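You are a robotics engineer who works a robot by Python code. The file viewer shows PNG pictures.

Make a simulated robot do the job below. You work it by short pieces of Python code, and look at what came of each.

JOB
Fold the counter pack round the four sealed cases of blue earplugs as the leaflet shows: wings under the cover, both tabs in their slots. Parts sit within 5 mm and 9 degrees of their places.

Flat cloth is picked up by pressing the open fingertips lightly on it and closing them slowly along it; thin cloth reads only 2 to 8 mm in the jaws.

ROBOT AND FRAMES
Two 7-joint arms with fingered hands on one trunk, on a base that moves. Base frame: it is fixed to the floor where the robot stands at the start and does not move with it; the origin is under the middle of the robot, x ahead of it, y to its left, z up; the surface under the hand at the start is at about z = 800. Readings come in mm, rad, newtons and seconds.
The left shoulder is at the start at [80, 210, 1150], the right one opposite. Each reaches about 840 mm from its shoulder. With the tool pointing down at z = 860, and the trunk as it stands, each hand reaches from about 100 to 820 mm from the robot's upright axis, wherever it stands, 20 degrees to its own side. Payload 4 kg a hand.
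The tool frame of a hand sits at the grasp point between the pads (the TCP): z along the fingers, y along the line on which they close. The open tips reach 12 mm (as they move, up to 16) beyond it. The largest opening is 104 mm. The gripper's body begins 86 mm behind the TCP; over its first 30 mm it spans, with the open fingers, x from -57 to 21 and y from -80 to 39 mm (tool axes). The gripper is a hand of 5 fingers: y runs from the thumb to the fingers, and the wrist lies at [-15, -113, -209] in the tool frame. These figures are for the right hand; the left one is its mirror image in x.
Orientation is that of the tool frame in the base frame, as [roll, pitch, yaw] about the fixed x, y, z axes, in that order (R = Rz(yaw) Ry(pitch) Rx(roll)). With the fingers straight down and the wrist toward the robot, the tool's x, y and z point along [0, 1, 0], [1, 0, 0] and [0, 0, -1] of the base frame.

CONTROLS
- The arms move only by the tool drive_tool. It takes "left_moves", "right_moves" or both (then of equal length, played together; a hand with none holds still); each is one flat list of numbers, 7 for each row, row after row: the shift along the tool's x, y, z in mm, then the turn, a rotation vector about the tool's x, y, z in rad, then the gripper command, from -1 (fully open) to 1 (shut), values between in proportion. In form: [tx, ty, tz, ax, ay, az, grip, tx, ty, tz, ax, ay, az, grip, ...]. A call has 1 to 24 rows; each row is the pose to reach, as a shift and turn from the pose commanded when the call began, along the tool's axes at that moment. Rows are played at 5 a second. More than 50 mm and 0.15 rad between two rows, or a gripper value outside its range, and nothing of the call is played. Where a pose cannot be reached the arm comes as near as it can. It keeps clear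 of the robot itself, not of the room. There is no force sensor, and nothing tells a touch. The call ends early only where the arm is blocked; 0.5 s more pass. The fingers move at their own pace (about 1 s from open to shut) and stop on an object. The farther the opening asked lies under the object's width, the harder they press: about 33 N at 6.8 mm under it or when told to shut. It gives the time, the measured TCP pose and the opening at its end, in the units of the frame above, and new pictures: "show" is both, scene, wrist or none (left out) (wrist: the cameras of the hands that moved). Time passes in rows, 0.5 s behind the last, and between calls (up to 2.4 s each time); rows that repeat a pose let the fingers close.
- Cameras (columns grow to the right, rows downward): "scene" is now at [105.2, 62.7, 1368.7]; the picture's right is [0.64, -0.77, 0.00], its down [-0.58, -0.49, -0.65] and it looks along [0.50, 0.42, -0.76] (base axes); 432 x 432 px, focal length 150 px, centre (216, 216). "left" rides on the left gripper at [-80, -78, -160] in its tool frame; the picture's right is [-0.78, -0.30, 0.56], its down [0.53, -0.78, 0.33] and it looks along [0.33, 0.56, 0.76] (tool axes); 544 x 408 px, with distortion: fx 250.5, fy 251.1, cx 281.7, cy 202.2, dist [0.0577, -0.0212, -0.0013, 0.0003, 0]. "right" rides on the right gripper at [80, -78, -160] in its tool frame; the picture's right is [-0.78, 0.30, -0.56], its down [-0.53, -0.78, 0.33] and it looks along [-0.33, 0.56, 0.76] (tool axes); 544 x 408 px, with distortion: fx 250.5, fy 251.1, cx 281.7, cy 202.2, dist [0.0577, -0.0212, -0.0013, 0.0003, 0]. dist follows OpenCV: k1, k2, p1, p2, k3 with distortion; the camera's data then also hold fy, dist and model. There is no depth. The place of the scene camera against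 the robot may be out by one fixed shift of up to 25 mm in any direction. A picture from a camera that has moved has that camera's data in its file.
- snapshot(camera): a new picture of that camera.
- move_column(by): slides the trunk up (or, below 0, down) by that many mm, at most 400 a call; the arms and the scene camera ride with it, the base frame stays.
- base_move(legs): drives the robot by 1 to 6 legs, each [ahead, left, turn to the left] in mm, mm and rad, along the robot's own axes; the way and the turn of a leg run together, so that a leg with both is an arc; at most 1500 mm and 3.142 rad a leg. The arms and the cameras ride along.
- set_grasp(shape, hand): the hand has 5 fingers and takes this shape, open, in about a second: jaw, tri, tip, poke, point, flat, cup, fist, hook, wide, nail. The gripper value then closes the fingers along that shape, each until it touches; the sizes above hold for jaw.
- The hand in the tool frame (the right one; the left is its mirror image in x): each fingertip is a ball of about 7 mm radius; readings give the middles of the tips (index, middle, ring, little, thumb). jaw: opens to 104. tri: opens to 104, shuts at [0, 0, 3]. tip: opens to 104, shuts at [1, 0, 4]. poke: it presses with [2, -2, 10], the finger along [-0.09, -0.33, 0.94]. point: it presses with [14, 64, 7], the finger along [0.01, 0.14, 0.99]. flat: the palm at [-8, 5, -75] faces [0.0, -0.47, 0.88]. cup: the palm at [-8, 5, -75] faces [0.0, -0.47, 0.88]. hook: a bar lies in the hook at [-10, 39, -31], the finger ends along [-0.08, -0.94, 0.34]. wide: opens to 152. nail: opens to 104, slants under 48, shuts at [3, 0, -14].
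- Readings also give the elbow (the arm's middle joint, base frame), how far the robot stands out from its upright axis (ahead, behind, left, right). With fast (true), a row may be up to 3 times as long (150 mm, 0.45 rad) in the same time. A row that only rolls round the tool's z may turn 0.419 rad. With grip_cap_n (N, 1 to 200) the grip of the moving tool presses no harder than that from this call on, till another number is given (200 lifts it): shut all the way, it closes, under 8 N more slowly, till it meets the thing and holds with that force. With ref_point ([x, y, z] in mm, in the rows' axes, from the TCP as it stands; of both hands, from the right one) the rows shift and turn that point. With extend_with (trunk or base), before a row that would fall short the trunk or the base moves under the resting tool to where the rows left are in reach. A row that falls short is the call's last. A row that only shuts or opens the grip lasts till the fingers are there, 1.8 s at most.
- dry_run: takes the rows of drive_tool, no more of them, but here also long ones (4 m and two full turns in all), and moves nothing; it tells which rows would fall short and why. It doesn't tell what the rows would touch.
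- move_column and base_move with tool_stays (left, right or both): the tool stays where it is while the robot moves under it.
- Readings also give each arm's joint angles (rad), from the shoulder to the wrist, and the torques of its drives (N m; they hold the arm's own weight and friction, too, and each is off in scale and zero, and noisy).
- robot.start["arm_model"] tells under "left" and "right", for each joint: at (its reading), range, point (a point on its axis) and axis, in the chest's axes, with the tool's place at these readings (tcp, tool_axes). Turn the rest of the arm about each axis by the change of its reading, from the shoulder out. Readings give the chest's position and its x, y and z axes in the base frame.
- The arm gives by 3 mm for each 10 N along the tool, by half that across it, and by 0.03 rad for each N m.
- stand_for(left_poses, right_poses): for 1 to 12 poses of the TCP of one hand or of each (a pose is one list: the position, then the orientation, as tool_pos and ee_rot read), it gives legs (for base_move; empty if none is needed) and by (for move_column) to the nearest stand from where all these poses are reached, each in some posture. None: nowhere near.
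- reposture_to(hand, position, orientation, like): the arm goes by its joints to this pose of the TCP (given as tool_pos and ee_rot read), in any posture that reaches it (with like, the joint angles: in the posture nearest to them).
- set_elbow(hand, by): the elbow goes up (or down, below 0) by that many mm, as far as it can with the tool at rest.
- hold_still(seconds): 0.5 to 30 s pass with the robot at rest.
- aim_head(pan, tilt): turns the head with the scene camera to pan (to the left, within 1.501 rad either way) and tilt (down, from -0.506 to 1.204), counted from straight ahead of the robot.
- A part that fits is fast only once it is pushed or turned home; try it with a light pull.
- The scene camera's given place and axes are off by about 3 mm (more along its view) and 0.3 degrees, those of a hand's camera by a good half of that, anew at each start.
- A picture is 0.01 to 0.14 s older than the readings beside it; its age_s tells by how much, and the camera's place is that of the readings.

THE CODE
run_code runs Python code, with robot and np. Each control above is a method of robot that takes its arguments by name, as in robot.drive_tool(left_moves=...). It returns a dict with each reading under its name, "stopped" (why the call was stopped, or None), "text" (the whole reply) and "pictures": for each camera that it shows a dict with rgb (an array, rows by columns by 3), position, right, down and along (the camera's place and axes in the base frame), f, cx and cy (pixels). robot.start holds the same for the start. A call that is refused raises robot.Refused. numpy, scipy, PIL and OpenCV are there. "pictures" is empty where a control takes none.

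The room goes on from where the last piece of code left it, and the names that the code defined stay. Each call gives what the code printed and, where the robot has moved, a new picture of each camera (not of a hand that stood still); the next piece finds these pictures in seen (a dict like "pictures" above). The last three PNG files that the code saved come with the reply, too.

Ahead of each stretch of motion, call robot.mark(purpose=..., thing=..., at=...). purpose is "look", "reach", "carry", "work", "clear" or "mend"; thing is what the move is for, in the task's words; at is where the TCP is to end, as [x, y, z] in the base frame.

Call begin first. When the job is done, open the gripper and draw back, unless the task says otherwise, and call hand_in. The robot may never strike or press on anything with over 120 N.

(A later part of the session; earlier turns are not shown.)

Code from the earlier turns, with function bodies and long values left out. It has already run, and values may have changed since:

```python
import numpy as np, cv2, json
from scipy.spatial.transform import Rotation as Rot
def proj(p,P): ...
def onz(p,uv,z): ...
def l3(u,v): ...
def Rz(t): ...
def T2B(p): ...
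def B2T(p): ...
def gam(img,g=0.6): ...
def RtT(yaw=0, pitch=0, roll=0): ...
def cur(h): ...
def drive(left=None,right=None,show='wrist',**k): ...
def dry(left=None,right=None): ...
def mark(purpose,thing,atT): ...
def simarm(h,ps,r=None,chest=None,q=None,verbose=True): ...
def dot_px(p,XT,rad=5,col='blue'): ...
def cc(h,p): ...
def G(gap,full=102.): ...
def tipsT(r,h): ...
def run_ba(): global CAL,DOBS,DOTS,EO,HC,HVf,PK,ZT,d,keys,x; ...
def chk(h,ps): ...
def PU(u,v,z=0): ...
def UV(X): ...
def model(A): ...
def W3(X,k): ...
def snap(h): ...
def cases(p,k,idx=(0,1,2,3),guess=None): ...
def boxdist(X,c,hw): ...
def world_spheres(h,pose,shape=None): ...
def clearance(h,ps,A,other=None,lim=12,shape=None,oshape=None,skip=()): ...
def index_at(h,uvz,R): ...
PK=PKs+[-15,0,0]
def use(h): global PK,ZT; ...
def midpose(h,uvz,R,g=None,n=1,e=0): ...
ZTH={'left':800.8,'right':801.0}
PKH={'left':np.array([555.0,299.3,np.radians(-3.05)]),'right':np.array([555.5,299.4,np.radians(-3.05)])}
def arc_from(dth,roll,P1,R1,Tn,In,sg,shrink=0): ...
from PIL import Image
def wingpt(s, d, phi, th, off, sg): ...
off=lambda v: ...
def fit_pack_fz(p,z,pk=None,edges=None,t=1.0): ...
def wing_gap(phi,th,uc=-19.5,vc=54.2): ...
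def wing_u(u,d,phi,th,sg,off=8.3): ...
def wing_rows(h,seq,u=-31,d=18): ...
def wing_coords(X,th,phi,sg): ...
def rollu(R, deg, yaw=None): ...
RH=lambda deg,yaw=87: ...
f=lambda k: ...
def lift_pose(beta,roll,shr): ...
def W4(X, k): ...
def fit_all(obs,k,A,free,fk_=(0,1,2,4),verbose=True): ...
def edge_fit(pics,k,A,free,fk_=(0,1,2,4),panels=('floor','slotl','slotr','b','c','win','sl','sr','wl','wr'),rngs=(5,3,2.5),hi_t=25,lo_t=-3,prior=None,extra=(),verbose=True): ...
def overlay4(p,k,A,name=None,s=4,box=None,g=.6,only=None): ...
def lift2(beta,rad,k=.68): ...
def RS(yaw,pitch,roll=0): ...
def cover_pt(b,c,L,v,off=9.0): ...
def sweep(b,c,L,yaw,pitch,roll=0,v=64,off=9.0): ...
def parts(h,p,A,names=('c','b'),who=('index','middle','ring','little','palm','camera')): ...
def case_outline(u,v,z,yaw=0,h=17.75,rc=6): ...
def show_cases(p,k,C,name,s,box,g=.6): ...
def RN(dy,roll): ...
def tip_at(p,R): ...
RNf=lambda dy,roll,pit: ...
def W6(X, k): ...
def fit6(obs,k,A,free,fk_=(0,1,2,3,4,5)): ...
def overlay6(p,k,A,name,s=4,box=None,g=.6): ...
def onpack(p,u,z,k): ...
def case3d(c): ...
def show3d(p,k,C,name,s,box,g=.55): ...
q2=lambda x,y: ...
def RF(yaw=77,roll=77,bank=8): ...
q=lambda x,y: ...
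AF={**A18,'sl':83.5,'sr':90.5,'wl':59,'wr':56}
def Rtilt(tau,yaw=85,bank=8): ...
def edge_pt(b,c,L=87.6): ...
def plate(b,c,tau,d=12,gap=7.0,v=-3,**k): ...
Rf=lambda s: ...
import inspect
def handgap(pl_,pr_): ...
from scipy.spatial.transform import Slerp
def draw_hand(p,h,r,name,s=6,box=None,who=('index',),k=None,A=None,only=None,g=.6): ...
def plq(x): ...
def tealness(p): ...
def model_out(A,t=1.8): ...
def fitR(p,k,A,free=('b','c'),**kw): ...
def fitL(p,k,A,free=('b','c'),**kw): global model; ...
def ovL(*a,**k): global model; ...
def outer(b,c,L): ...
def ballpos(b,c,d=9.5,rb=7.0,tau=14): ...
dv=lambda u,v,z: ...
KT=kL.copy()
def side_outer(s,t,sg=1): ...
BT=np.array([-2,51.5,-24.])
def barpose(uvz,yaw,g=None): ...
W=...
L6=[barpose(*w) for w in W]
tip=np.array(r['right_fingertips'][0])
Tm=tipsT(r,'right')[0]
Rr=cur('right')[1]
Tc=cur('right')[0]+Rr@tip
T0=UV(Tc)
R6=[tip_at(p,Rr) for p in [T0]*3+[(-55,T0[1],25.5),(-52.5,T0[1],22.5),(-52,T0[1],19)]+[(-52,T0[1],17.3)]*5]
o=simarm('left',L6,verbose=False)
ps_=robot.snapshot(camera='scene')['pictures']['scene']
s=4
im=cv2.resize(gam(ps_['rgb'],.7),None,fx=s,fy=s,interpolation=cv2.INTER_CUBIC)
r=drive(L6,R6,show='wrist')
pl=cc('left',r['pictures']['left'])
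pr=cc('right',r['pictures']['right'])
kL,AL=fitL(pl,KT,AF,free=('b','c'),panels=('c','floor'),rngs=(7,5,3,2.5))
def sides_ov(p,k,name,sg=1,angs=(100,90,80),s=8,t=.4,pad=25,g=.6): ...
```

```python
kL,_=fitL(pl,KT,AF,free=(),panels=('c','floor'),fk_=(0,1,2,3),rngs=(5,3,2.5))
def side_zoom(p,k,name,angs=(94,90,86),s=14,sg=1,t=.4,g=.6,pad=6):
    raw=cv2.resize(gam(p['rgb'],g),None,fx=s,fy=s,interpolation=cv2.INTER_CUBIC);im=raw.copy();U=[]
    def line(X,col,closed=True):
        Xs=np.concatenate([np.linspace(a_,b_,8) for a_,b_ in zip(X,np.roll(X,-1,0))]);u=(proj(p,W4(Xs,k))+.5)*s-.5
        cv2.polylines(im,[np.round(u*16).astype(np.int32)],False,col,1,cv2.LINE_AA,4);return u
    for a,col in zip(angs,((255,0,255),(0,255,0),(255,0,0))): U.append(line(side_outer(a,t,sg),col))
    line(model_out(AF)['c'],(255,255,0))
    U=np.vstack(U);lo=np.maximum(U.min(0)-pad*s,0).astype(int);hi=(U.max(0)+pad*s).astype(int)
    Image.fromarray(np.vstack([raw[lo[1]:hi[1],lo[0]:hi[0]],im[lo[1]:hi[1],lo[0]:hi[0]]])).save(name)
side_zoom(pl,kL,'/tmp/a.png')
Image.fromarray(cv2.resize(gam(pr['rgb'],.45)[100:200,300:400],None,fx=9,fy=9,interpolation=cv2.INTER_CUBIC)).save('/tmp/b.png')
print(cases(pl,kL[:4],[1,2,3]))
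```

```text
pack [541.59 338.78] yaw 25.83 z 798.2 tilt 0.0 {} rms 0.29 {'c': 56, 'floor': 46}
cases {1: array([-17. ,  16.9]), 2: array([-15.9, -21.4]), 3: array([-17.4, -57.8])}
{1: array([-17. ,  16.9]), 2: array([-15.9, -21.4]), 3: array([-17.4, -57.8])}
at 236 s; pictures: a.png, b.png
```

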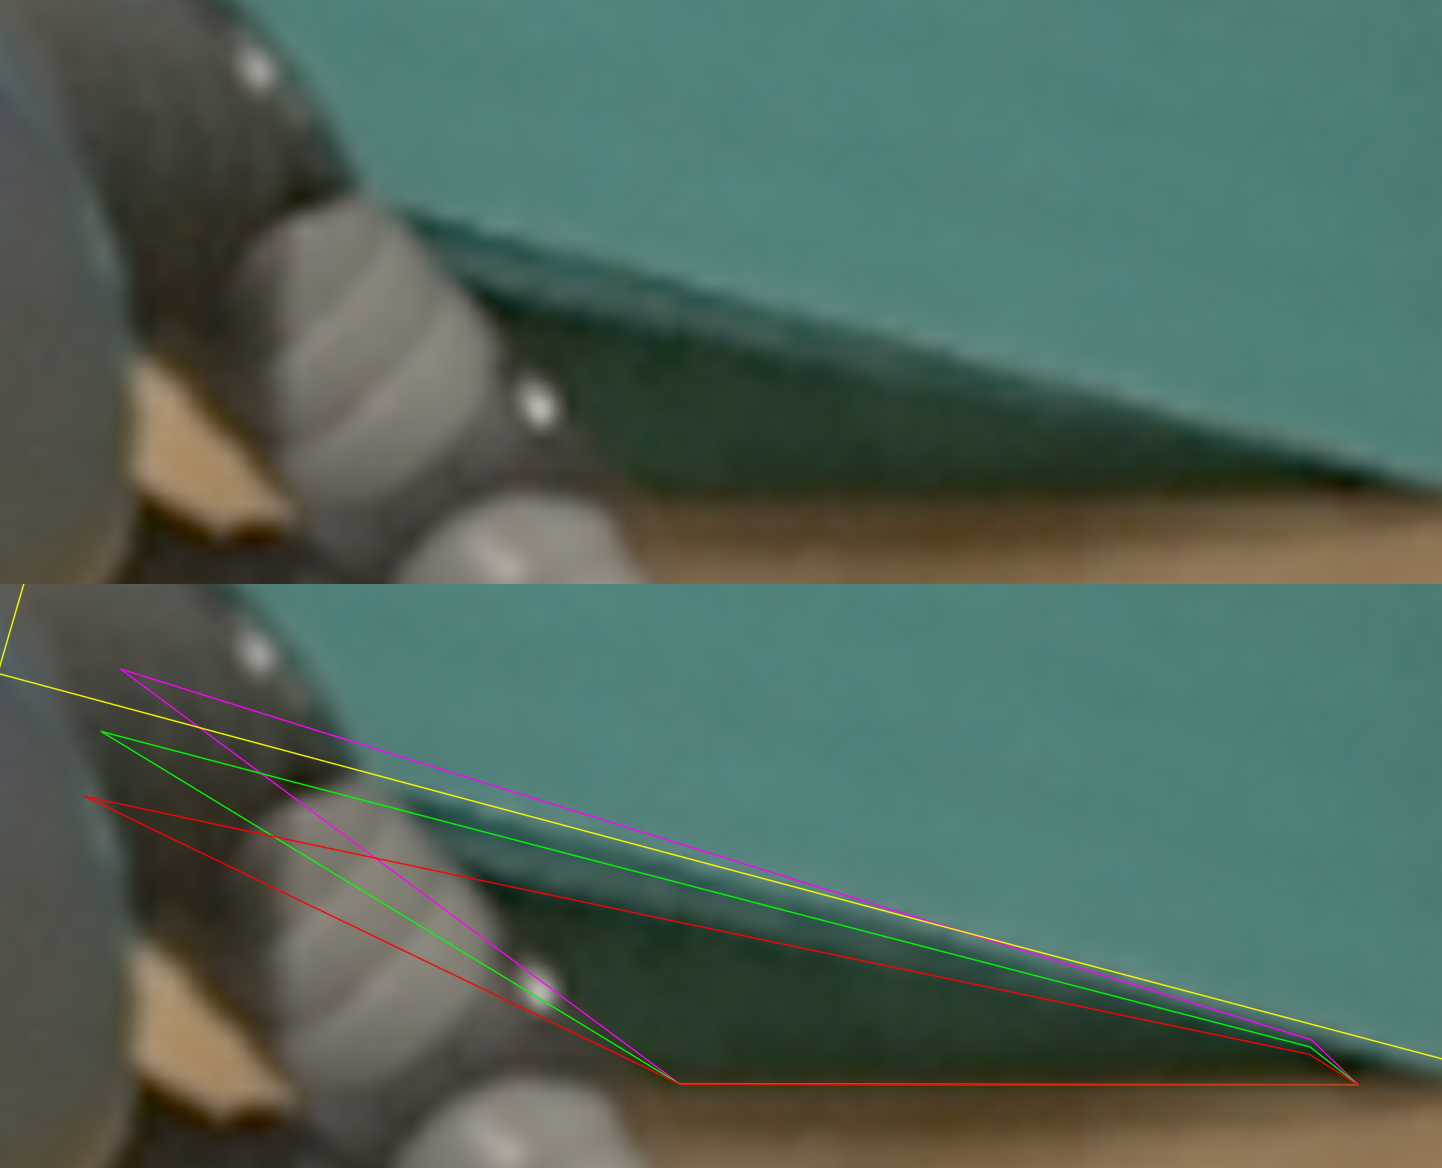

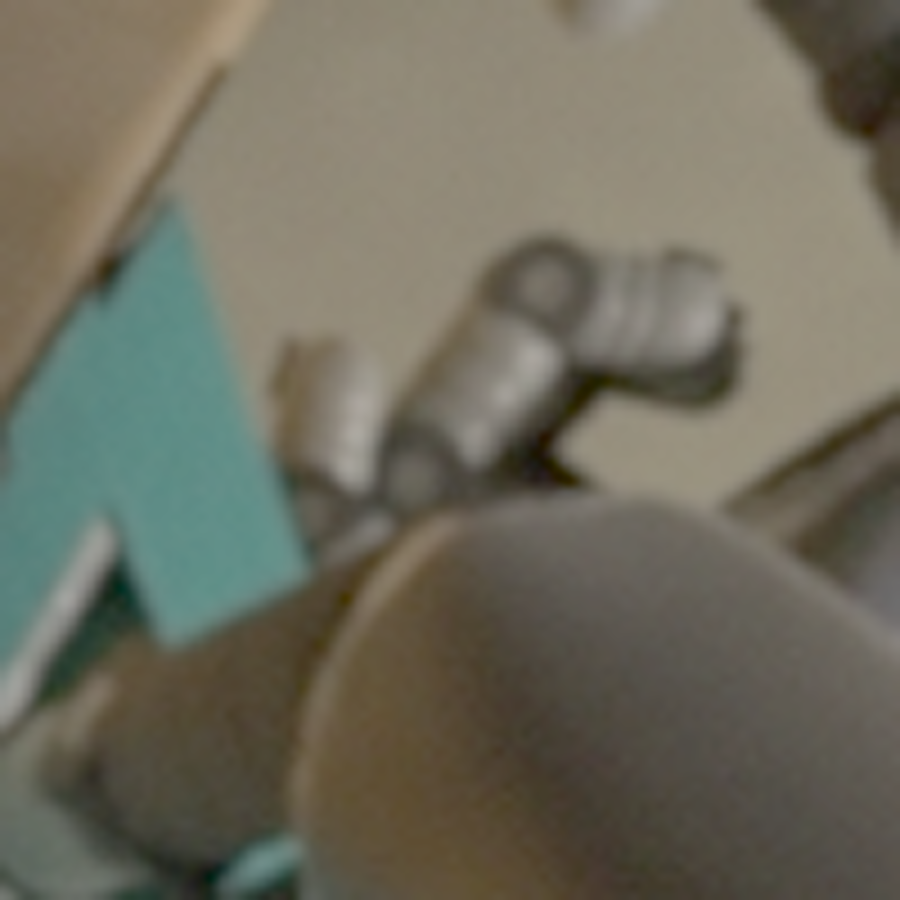

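```python
use('left')
L7=[barpose((-15,80.5,42),35),barpose((-15.5,79,41.5),35)]
mark('work','left side and wing of the counter pack',L7[-1][0])
r=drive(L7,None,show='wrist')
pl=cc('left',r['pictures']['left']);pr=snap('right')
print(UV(tipsT(r,'left'))[[0,4]].round(1))
kL2,_=fitL(pl,kL,AF,free=(),panels=('c','floor'),fk_=(0,1,2,3),rngs=(5,3,2.5))
side_zoom(pl,kL2,'/tmp/a.png')
Image.fromarray(cv2.resize(gam(pr['rgb'],.45)[100:200,300:400],None,fx=9,fy=9,interpolation=cv2.INTER_CUBIC)).save('/tmp/b.png')
print(cases(pl,kL2[:4],[1,2,3]))
```

```text
t 237.1 stopped None
left T [448.44 429.98 819.7 ] meas-cmd [ 0.17 -0.46  0.8 ] rot [-6.59 -1.63  9.  ] gap 45.2 elbowT [ 66. 520. 944.] q [ 1.68  0.81 -1.55  1.91  1.14 -1.23 -0.48]
[[-26.8  96.9  32.8]
 [-62.5 146.6  33.7]]
pack [543.49 335.72] yaw 24.70 z 799.7 tilt 0.0 {} rms 0.36 {'c': 57, 'floor': 46}
cases {1: array([-16.8,  16.9]), 2: array([-15.8, -21.5]), 3: array([-17.6, -58.3])}
{1: array([-16.8,  16.9]), 2: array([-15.8, -21.5]), 3: array([-17.6, -58.3])}
at 237 s; pictures: scene, left, a.png, b.png
```

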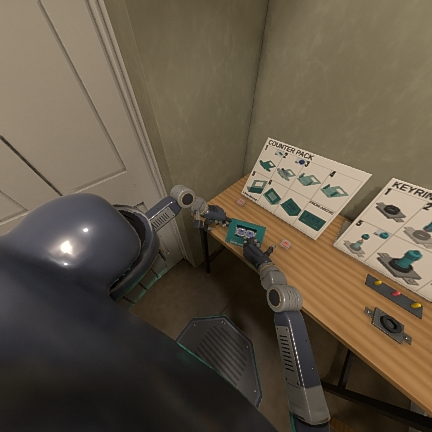

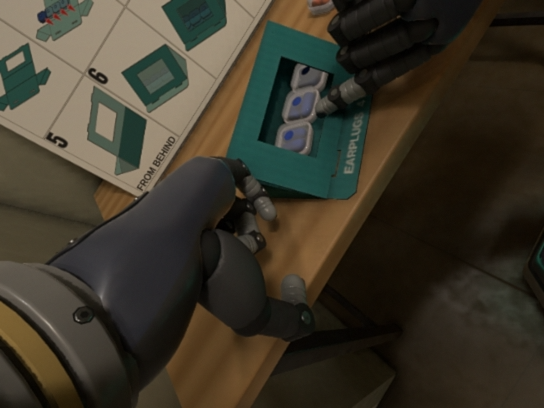

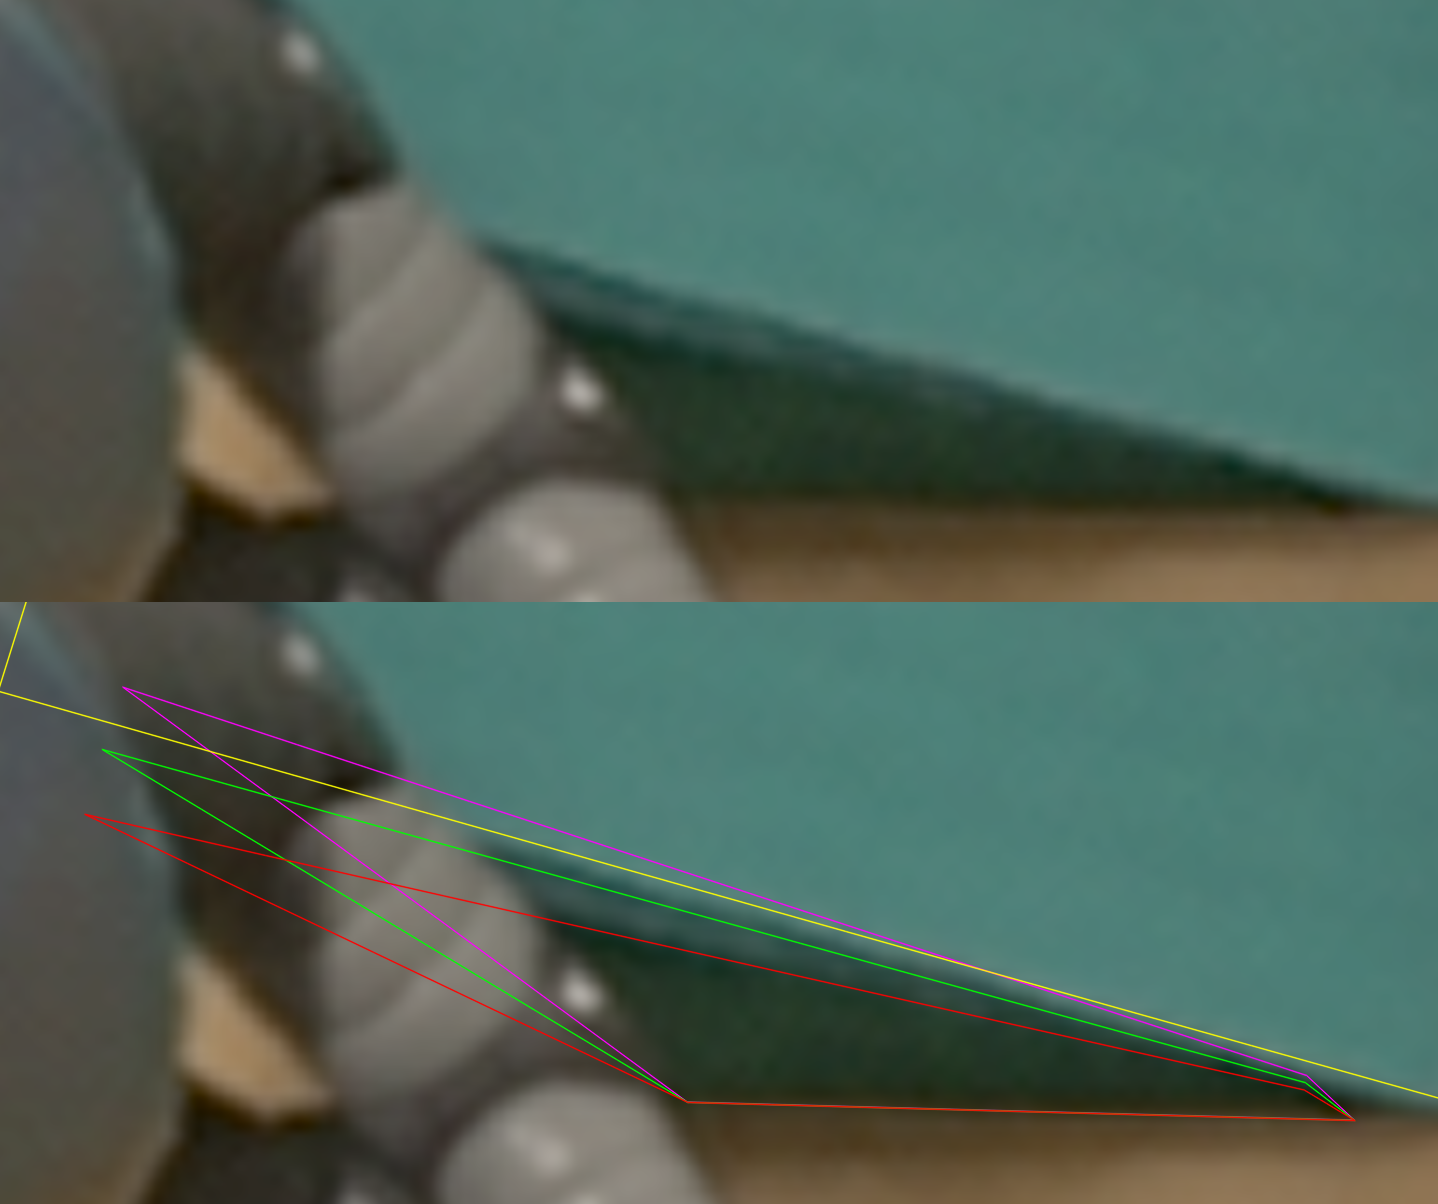

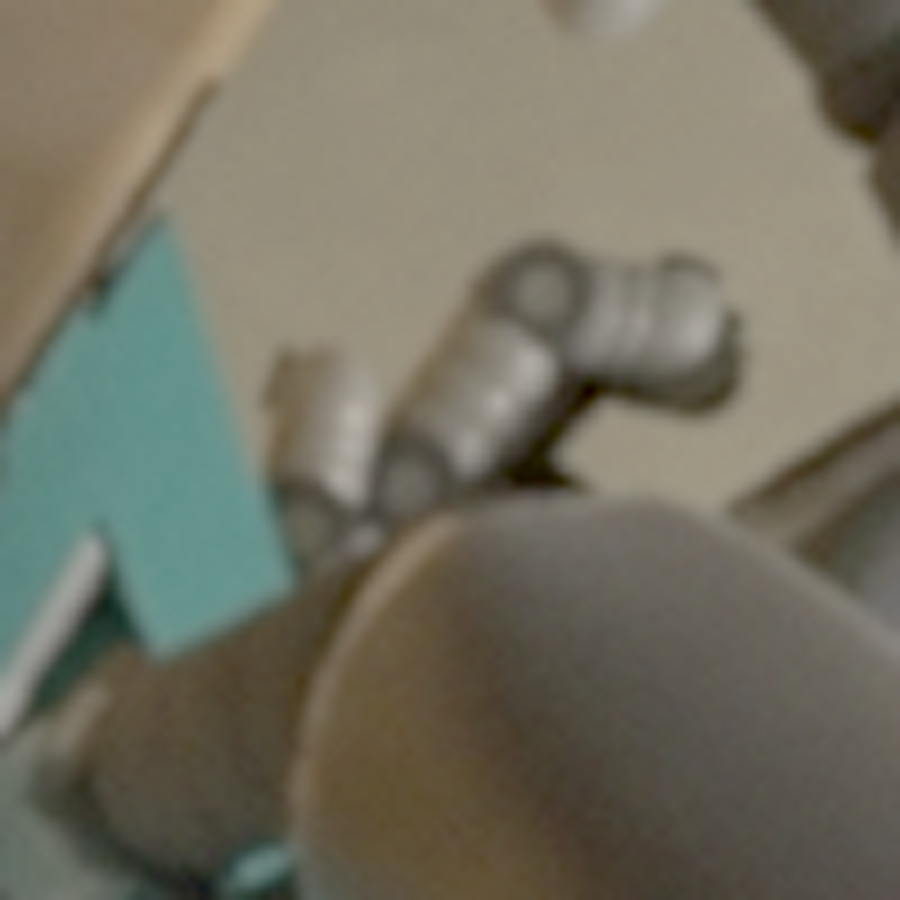

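```python
use('left')
L8=[barpose((-15.5,85,42),35),barpose((-17,96,44),35),barpose((-19,104,46),35)]
o=simarm('left',L8)
mark('clear','left side of the counter pack',L8[-1][0])
r=drive(L8,None,show='wrist')
pl=cc('left',r['pictures']['left']);pr=snap('right')
kL3,_=fitL(pl,kL2,AF,free=(),panels=('c','floor'),fk_=(0,1,2,3),rngs=(5,3,2.5))
side_zoom(pl,kL3,'/tmp/a.png',angs=(90,86,82),pad=10,s=12)
print(cases(pl,kL3[:4],[1,2,3]))
```

```text
left 0 q [ 1.68  0.82 -1.55  1.88  1.16 -1.23 -0.51] err 0.0 elb [ 65. 522. 947.] wr [ 354.  504. 1029.]
left 1 q [ 1.71  0.83 -1.54  1.88  1.19 -1.24 -0.55] err 0.0 elb [ 58. 521. 950.] wr [ 347.  513. 1031.]
left 2 q [ 1.73  0.84 -1.54  1.88  1.21 -1.25 -0.57] err 0.0 elb [ 53. 521. 951.] wr [ 342.  519. 1033.]
t 238.5 stopped None
left T [433.79 450.41 822.4 ] meas-cmd [-0.36 -0.95 -1.  ] rot [-5.85  3.9   3.99] gap 45.4 elbowT [ 55. 521. 949.] q [ 1.74  0.83 -1.54  1.9   1.2  -1.26 -0.56]
pack [543.41 338.24] yaw 24.58 z 799.6 tilt 0.0 {} rms 0.30 {'c': 53, 'floor': 46}
cases {1: array([-16.7,  16.6]), 2: array([-15.8, -21.8]), 3: array([-17. , -57.8])}
{1: array([-16.7,  16.6]), 2: array([-15.8, -21.8]), 3: array([-17. , -57.8])}
at 239 s; pictures: scene, left, a.png
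```

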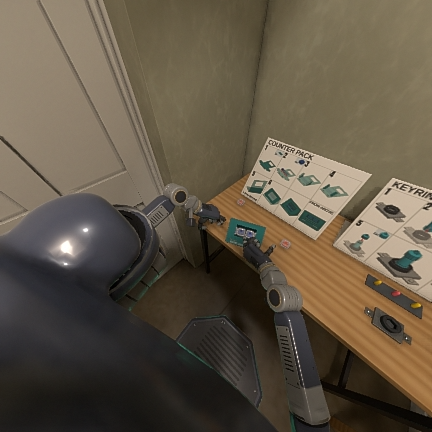

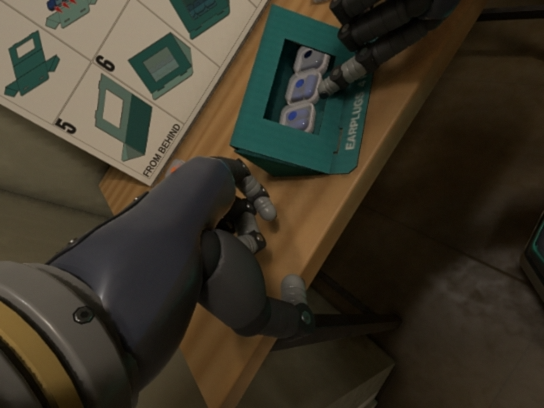

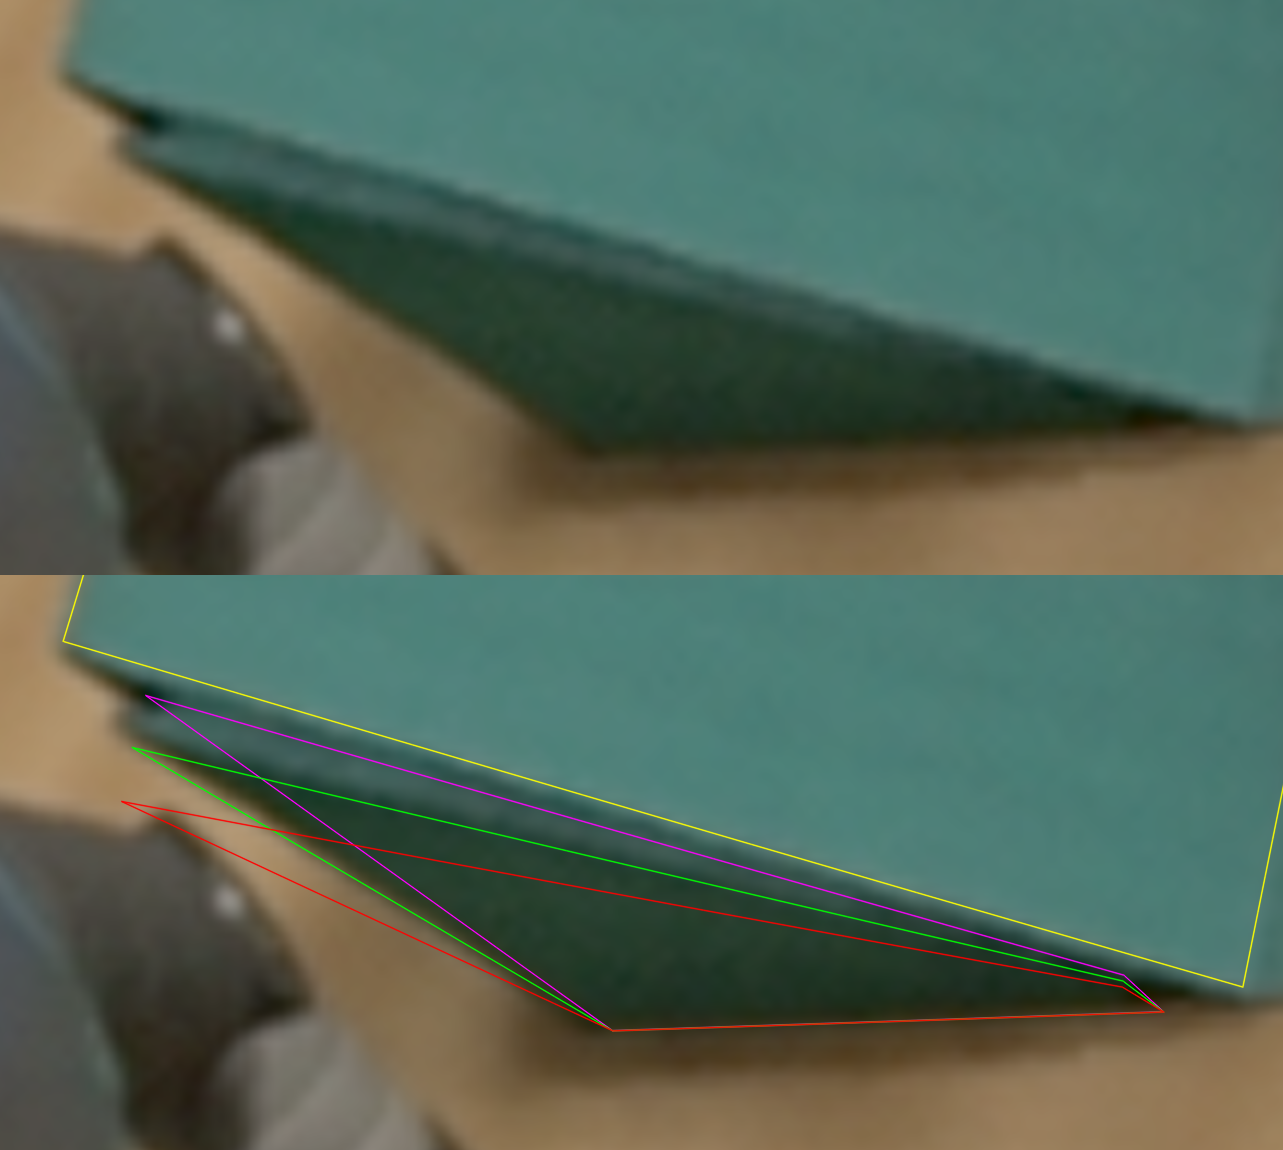

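```python
AF.update(sl=86.5)
PKH['left']=np.array([541.7,338.5,np.radians(24.8)]);use('left')
b0=UV(cur('left')[0]+cur('left')[1]@BT);print(b0)
y0=35+np.degrees(KT[2]-PK[2])
n=9;L9=[];R9=[]
for i in range(1,n+1):
    s=i/n;s=s*s*(3-2*s)
    P=(1-s)**2*b0+2*s*(1-s)*np.array([b0[0],b0[1],140.])+s*s*np.array([-55,85,200.])
    L9.append(barpose(P,y0+3*s,g=G(46,104)+(-1-G(46,104))*np.clip((i-2)/5,0,1)))
chk('left',L9)
PKH['right']=PKH['left']+[0,1.4,0];use('right')
Rr=cur('right')[1];T0=UV(cur('right')[0]+Rr@tip);print(T0)
Re=RF(72,40,0);sl=Slerp([0,1],Rot.from_matrix([Rr,Re]))
for i in range(1,n+1):
    s=i/n;s=s*s*(3-2*s)
    P=(1-s)**2*T0+2*s*(1-s)*np.array([-90,-8,85.])+s*s*np.array([-135,-60,130.])
    R9.append(tip_at(P,sl(s).as_matrix()));print(P.round(1))
chk('right',R9)
clearance('right',R9,AF,other=L9);use('left');clearance('left',L9,AF,other=R9)
o=simarm('left',L9);o=simarm('right',R9)
dry(L9,R9)
```

```text
[-21.46 104.85  46.  ]
left 9 rows, max step 26.5 mm 0.009 rad
[-50.14  -4.65  17.3 ]
[-52.9  -4.9  21.9]
[-60.3  -6.3  34. ]
[-71.2  -9.7  50.9]
[-84.3 -15.9  69.8]
[-98.4 -25.1  88.5]
[-112.   -36.3  105.1]
[-123.7  -47.6  118.3]
[-131.9  -56.5  126.9]
[-135.  -60.  130.]
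right 9 rows, max step 25.5 mm 0.113 rad
right 0 c/index -0, cases/index 8
left 0 q [ 1.73  0.85 -1.52  1.89  1.22 -1.27 -0.56] err 0.0 elb [ 54. 522. 953.] wr [ 342.  519. 1039.]
left 2 q [ 1.68  0.92 -1.42  1.96  1.27 -1.33 -0.46] err 0.0 elb [ 61. 538. 968.] wr [ 339.  515. 1079.]
left 4 q [ 1.63  1.02 -1.3   2.04  1.36 -1.42 -0.31] err 0.0 elb [ 71. 557. 991.] wr [ 332.  504. 1131.]
left 6 q [ 1.59  1.11 -1.19  2.11  1.45 -1.48 -0.18] err 0.0 elb [  80.  572. 1012.] wr [ 321.  489. 1171.]
left 8 q [ 1.58  1.15 -1.14  2.14  1.48 -1.5  -0.11] err 0.0 elb [  84.  577. 1022.] wr [ 315.  480. 1187.]
right 0 q [-0.99  0.02  0.28  1.71  0.36 -0.5  -1.88] err 0.0 elb [ 162. -116.  851.] wr [364.  95. 919.]
right 2 q [-1.01  0.03  0.28  1.87  0.18 -0.73 -1.58] err 0.0 elb [ 164. -113.  851.] wr [351.  92. 967.]
right 4 q [-1.01  0.1   0.29  2.05  0.12 -1.09 -1.35] err 0.0 elb [172. -95. 851.] wr [ 341.   78. 1031.]
right 6 q [-0.98  0.2   0.33  2.17  0.14 -1.43 -1.23] err 0.0 elb [187. -67. 854.] wr [ 339.   56. 1082.]
right 8 q [-0.95  0.26  0.35  2.22  0.16 -1.58 -1.18] err 0.0 elb [196. -52. 857.] wr [ 341.   44. 1103.]
every row is in reach
left fingertips at the last pose, as now bent (base frame): [[296.0, 515.0, 992.0], [264.0, 530.0, 1025.0], [264.0, 546.0, 1034.0], [264.0, 558.0, 1040.0], [236.0, 524.0, 993.0]]
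right fingertips at the last pose, as now bent (base frame): [[353.0, 351.0, 931.0], [358.0, 284.0, 975.0], [365.0, 285.0, 991.0], [369.0, 285.0, 1004.0], [403.0, 244.0, 932.0]]
at 239 s; pictures: scene
```

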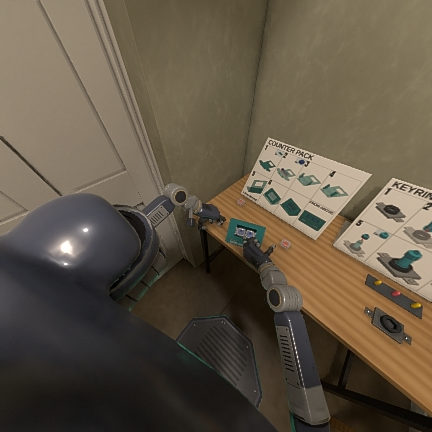

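```python
L9=[];R9=[]
use('left')
for i in range(1,n+1):
    s=i/n;s=s*s*(3-2*s)
    P=(1-s)**2*b0+2*s*(1-s)*np.array([b0[0],b0[1],130.])+s*s*np.array([-55,85,180.])
    L9.append(barpose(P,y0+3*s,g=G(46,104)+(-1-G(46,104))*np.clip((i-2)/5,0,1)))
use('right')
for i in range(1,n+1):
    s=i/n;s=s*s*(3-2*s)
    P=(1-s)**2*T0+2*s*(1-s)*np.array([-58,-6,85.])+s*s*np.array([-135,-60,130.])
    R9.append(tip_at(P,sl(s).as_matrix()))
chk('left',L9);chk('right',R9);clearance('right',R9,AF,other=L9)
mark('clear','finished counter pack',R9[-1][0])
r=drive(L9,R9,show='both')
pl=cc('left',r['pictures']['left']);pr=cc('right',r['pictures']['right'])
def crop_pack(p,k,name,s=7,pad=12,g=.6):
    X=np.vstack(list(model(AF).values()));u=proj(p,W4(X,k));lo=np.maximum(u.min(0)-pad,0).astype(int);hi=(u.max(0)+pad).astype(int)
    Image.fromarray(cv2.resize(gam(p['rgb'],g)[lo[1]:hi[1],lo[0]:hi[0]],None,fx=s,fy=s,interpolation=cv2.INTER_CUBIC)).save(name)
kF=np.r_[PKH['left'],801.5,0]
crop_pack(pl,kF,'/tmp/a.png',s=8);crop_pack(pr,kF,'/tmp/b.png',s=8)
```

```text
left 9 rows, max step 23.3 mm 0.009 rad
right 9 rows, max step 27.0 mm 0.113 rad
right 0 c/index -1, cases/index 6
right 1 c/index 12
t 240.7 stopped None
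left T [411.95 414.62 956.8 ] meas-cmd [ 1.26 -2.32 -0.6 ] rot [-1.11  2.31  3.63] gap 92.2 elbowT [  79.  573. 1008.] q [ 1.6   1.1  -1.2   2.16  1.43 -1.48 -0.12]
right T [450.24 170.7  932.6 ] meas-cmd [ 0.52 -1.05  0.01] rot [-5.15  0.5   4.  ] gap 99.4 elbowT [197. -46. 856.] q [-1.01  0.28  0.43  2.23  0.15 -1.61 -1.21]
at 241 s; pictures: scene, right, left, a.png, b.png
```

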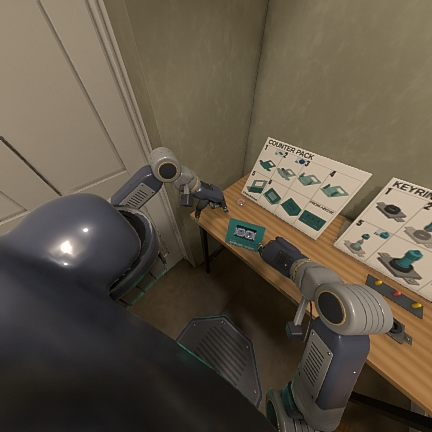

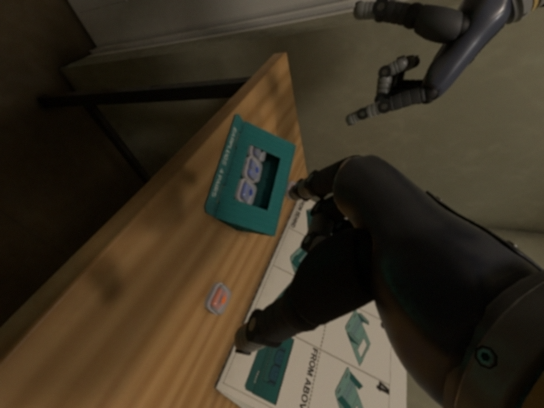

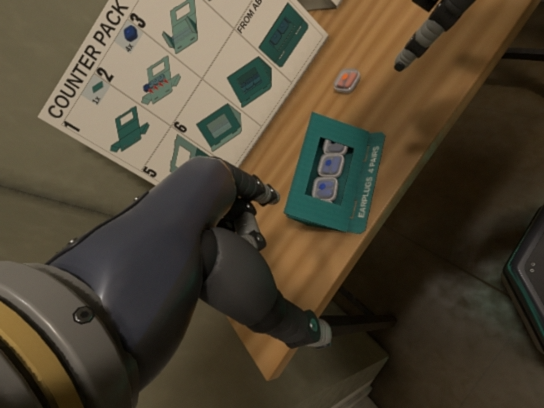

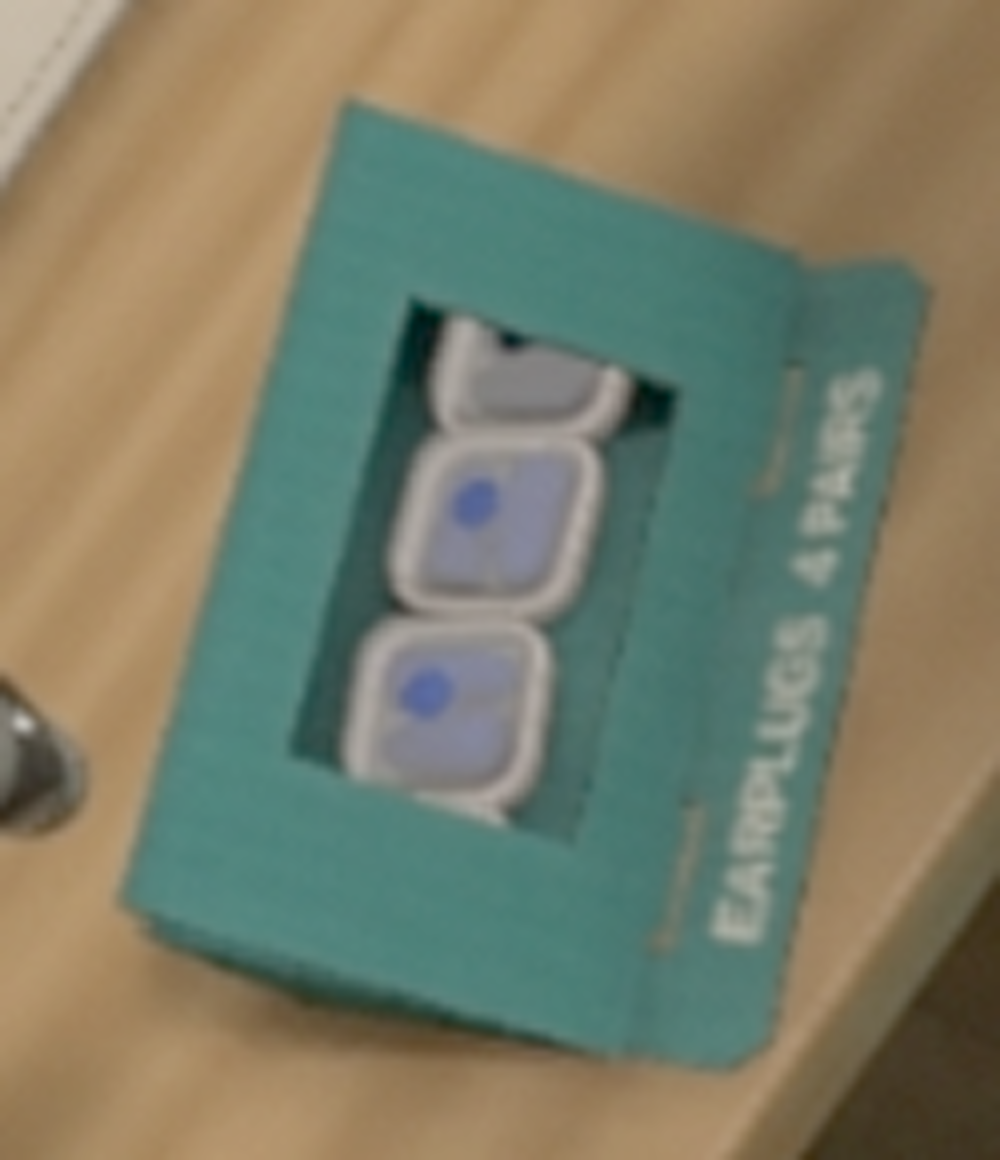

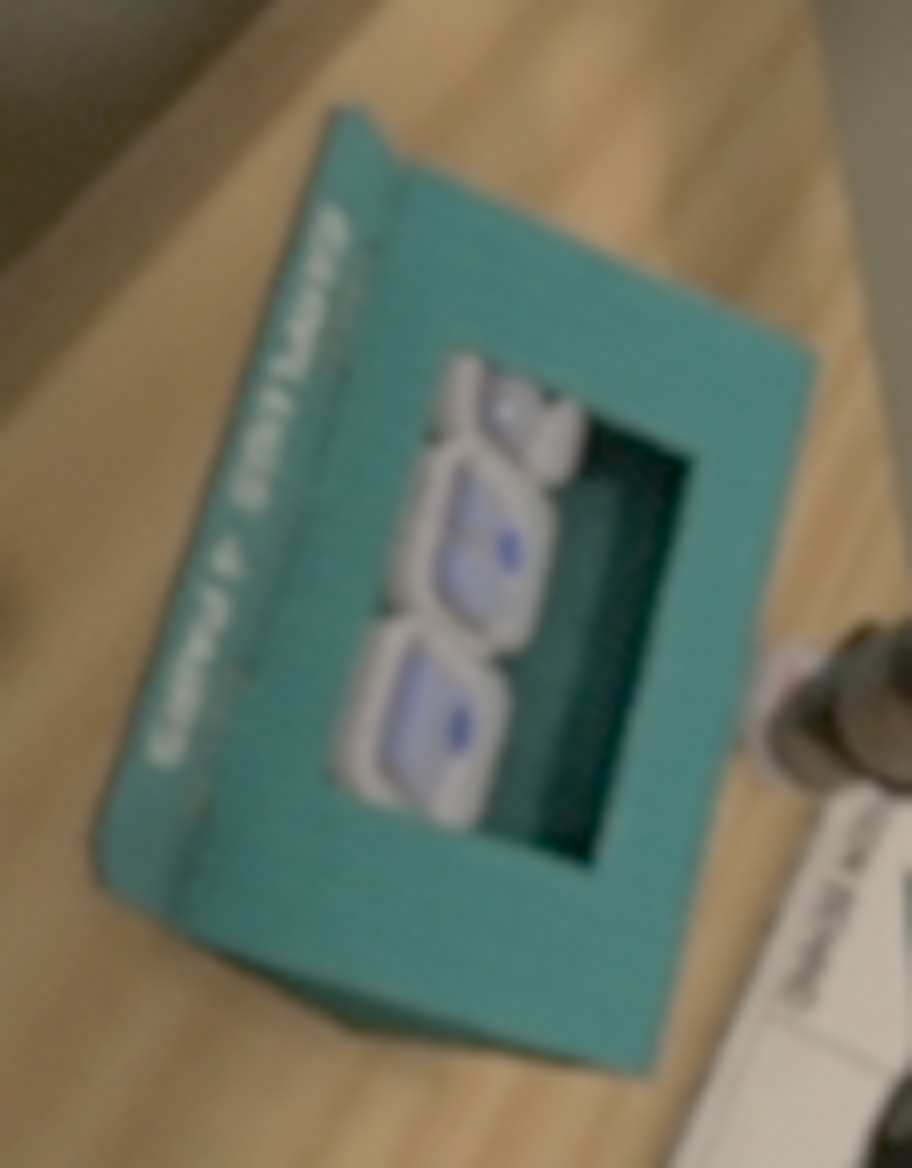

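```python
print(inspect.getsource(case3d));print(HC)
kFl,AFl=fitL(pl,kF,AF,free=(),panels=('c','floor','win'),fk_=(0,1,2,3),rngs=(5,3,2.5))
kFr,AFr=fitL(pr,kF,AF,free=(),panels=('c','floor','win'),fk_=(0,1,2,3),rngs=(5,3,2.5))
cases(pl,kFl[:4],[1,2]);cases(pr,kFr[:4],[1,2])
C=[(-20.3,54.75,0),(-20.3,18.25,0),(-20.3,-18.25,0),(-20.3,-54.75,0)]
show3d(pl,kFl[:4],C,'/tmp/a.png',12,(285,115,385,230))
show3d(pr,kFr[:4],C,'/tmp/b.png',12,(205,120,300,235))
side_zoom(pl,kFl,'/tmp/c.png',angs=(90,86,82),pad=8,s=14)
```

```text
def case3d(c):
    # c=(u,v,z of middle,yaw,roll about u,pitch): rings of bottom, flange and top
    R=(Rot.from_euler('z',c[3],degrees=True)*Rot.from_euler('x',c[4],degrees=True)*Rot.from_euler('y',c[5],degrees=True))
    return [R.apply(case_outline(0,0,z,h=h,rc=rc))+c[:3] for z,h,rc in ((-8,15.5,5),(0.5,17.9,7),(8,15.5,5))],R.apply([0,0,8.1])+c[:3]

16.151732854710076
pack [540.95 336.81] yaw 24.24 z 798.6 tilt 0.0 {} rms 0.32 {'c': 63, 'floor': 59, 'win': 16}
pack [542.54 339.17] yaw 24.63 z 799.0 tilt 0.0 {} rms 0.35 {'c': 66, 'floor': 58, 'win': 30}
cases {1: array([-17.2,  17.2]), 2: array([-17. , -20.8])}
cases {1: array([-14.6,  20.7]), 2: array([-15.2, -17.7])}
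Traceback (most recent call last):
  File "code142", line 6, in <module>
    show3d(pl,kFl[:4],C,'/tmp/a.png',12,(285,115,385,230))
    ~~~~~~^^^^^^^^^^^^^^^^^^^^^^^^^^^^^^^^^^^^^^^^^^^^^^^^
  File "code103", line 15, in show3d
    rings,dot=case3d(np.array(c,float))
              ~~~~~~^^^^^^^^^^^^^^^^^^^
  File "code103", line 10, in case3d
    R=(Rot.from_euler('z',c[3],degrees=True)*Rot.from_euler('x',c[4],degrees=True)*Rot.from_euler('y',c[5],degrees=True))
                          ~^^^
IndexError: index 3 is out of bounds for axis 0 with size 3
at 241 s; pictures: none, as the robot has not moved
```

```python
def dotray(p,k,g):
    S=W3([g[0],g[1],HC],k)[0];dist=np.linalg.norm(S-p['position']);u=dot_px(p,B2T(S),5*250/dist)
    X=B2T(onz(p,u,S[2]));O=B2T(p['position']);f=lambda Y:Rz(-k[2])@(Y-[k[0],k[1],k[3]])
    return f(O),(f(X)-f(O))/np.linalg.norm(X-O)
for i,g in ((1,(-17,18)),(2,(-17,-20))):
    rays=[dotray(pl,kFl[:4],g),dotray(pr,kFr[:4],g)]
    Aq=sum(np.eye(3)-np.outer(d,d) for o_,d in rays);bq=sum((np.eye(3)-np.outer(d,d))@o_ for o_,d in rays);X=np.linalg.solve(Aq,bq)
    print(i,X.round(1),[round(float(np.linalg.norm(np.cross(X-o_,d))),1) for o_,d in rays])
kl_,_=fitL(pl,kF,AF,free=(),panels=('floor',),fk_=(0,1,2),rngs=(5,3,2.5));cases(pl,kl_[:4],[1,2])
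kr_,_=fitL(pr,kF,AF,free=(),panels=('floor',),fk_=(0,1,2),rngs=(5,3,2.5));cases(pr,kr_[:4],[1,2])
C=[(-20.3,v,10.5,0,0,0) for v in (54.75,18.25,-18.25,-54.75)]
show3d(pl,kFl[:4],C,'/tmp/a.png',12,(285,115,385,230))
show3d(pr,kFr[:4],C,'/tmp/b.png',12,(205,120,300,235))
side_zoom(pl,kFl,'/tmp/c.png',angs=(90,86,82),pad=8,s=14)
```

```text
1 [-19.   18.4  19.9] [0.2, 0.2]
2 [-18.7 -19.3  19.6] [0.3, 0.3]
pack [539.97 336.97] yaw 24.30 z 801.5 tilt 0.0 {} rms 0.23 {'floor': 59}
cases {1: array([-18. ,  17.8]), 2: array([-17.9, -19.8])}
pack [540.19 337.31] yaw 24.52 z 801.5 tilt 0.0 {} rms 0.25 {'floor': 59}
cases {1: array([-16.1,  19.2]), 2: array([-16.5, -18.6])}
at 241 s; pictures: a.png, b.png, c.png
```

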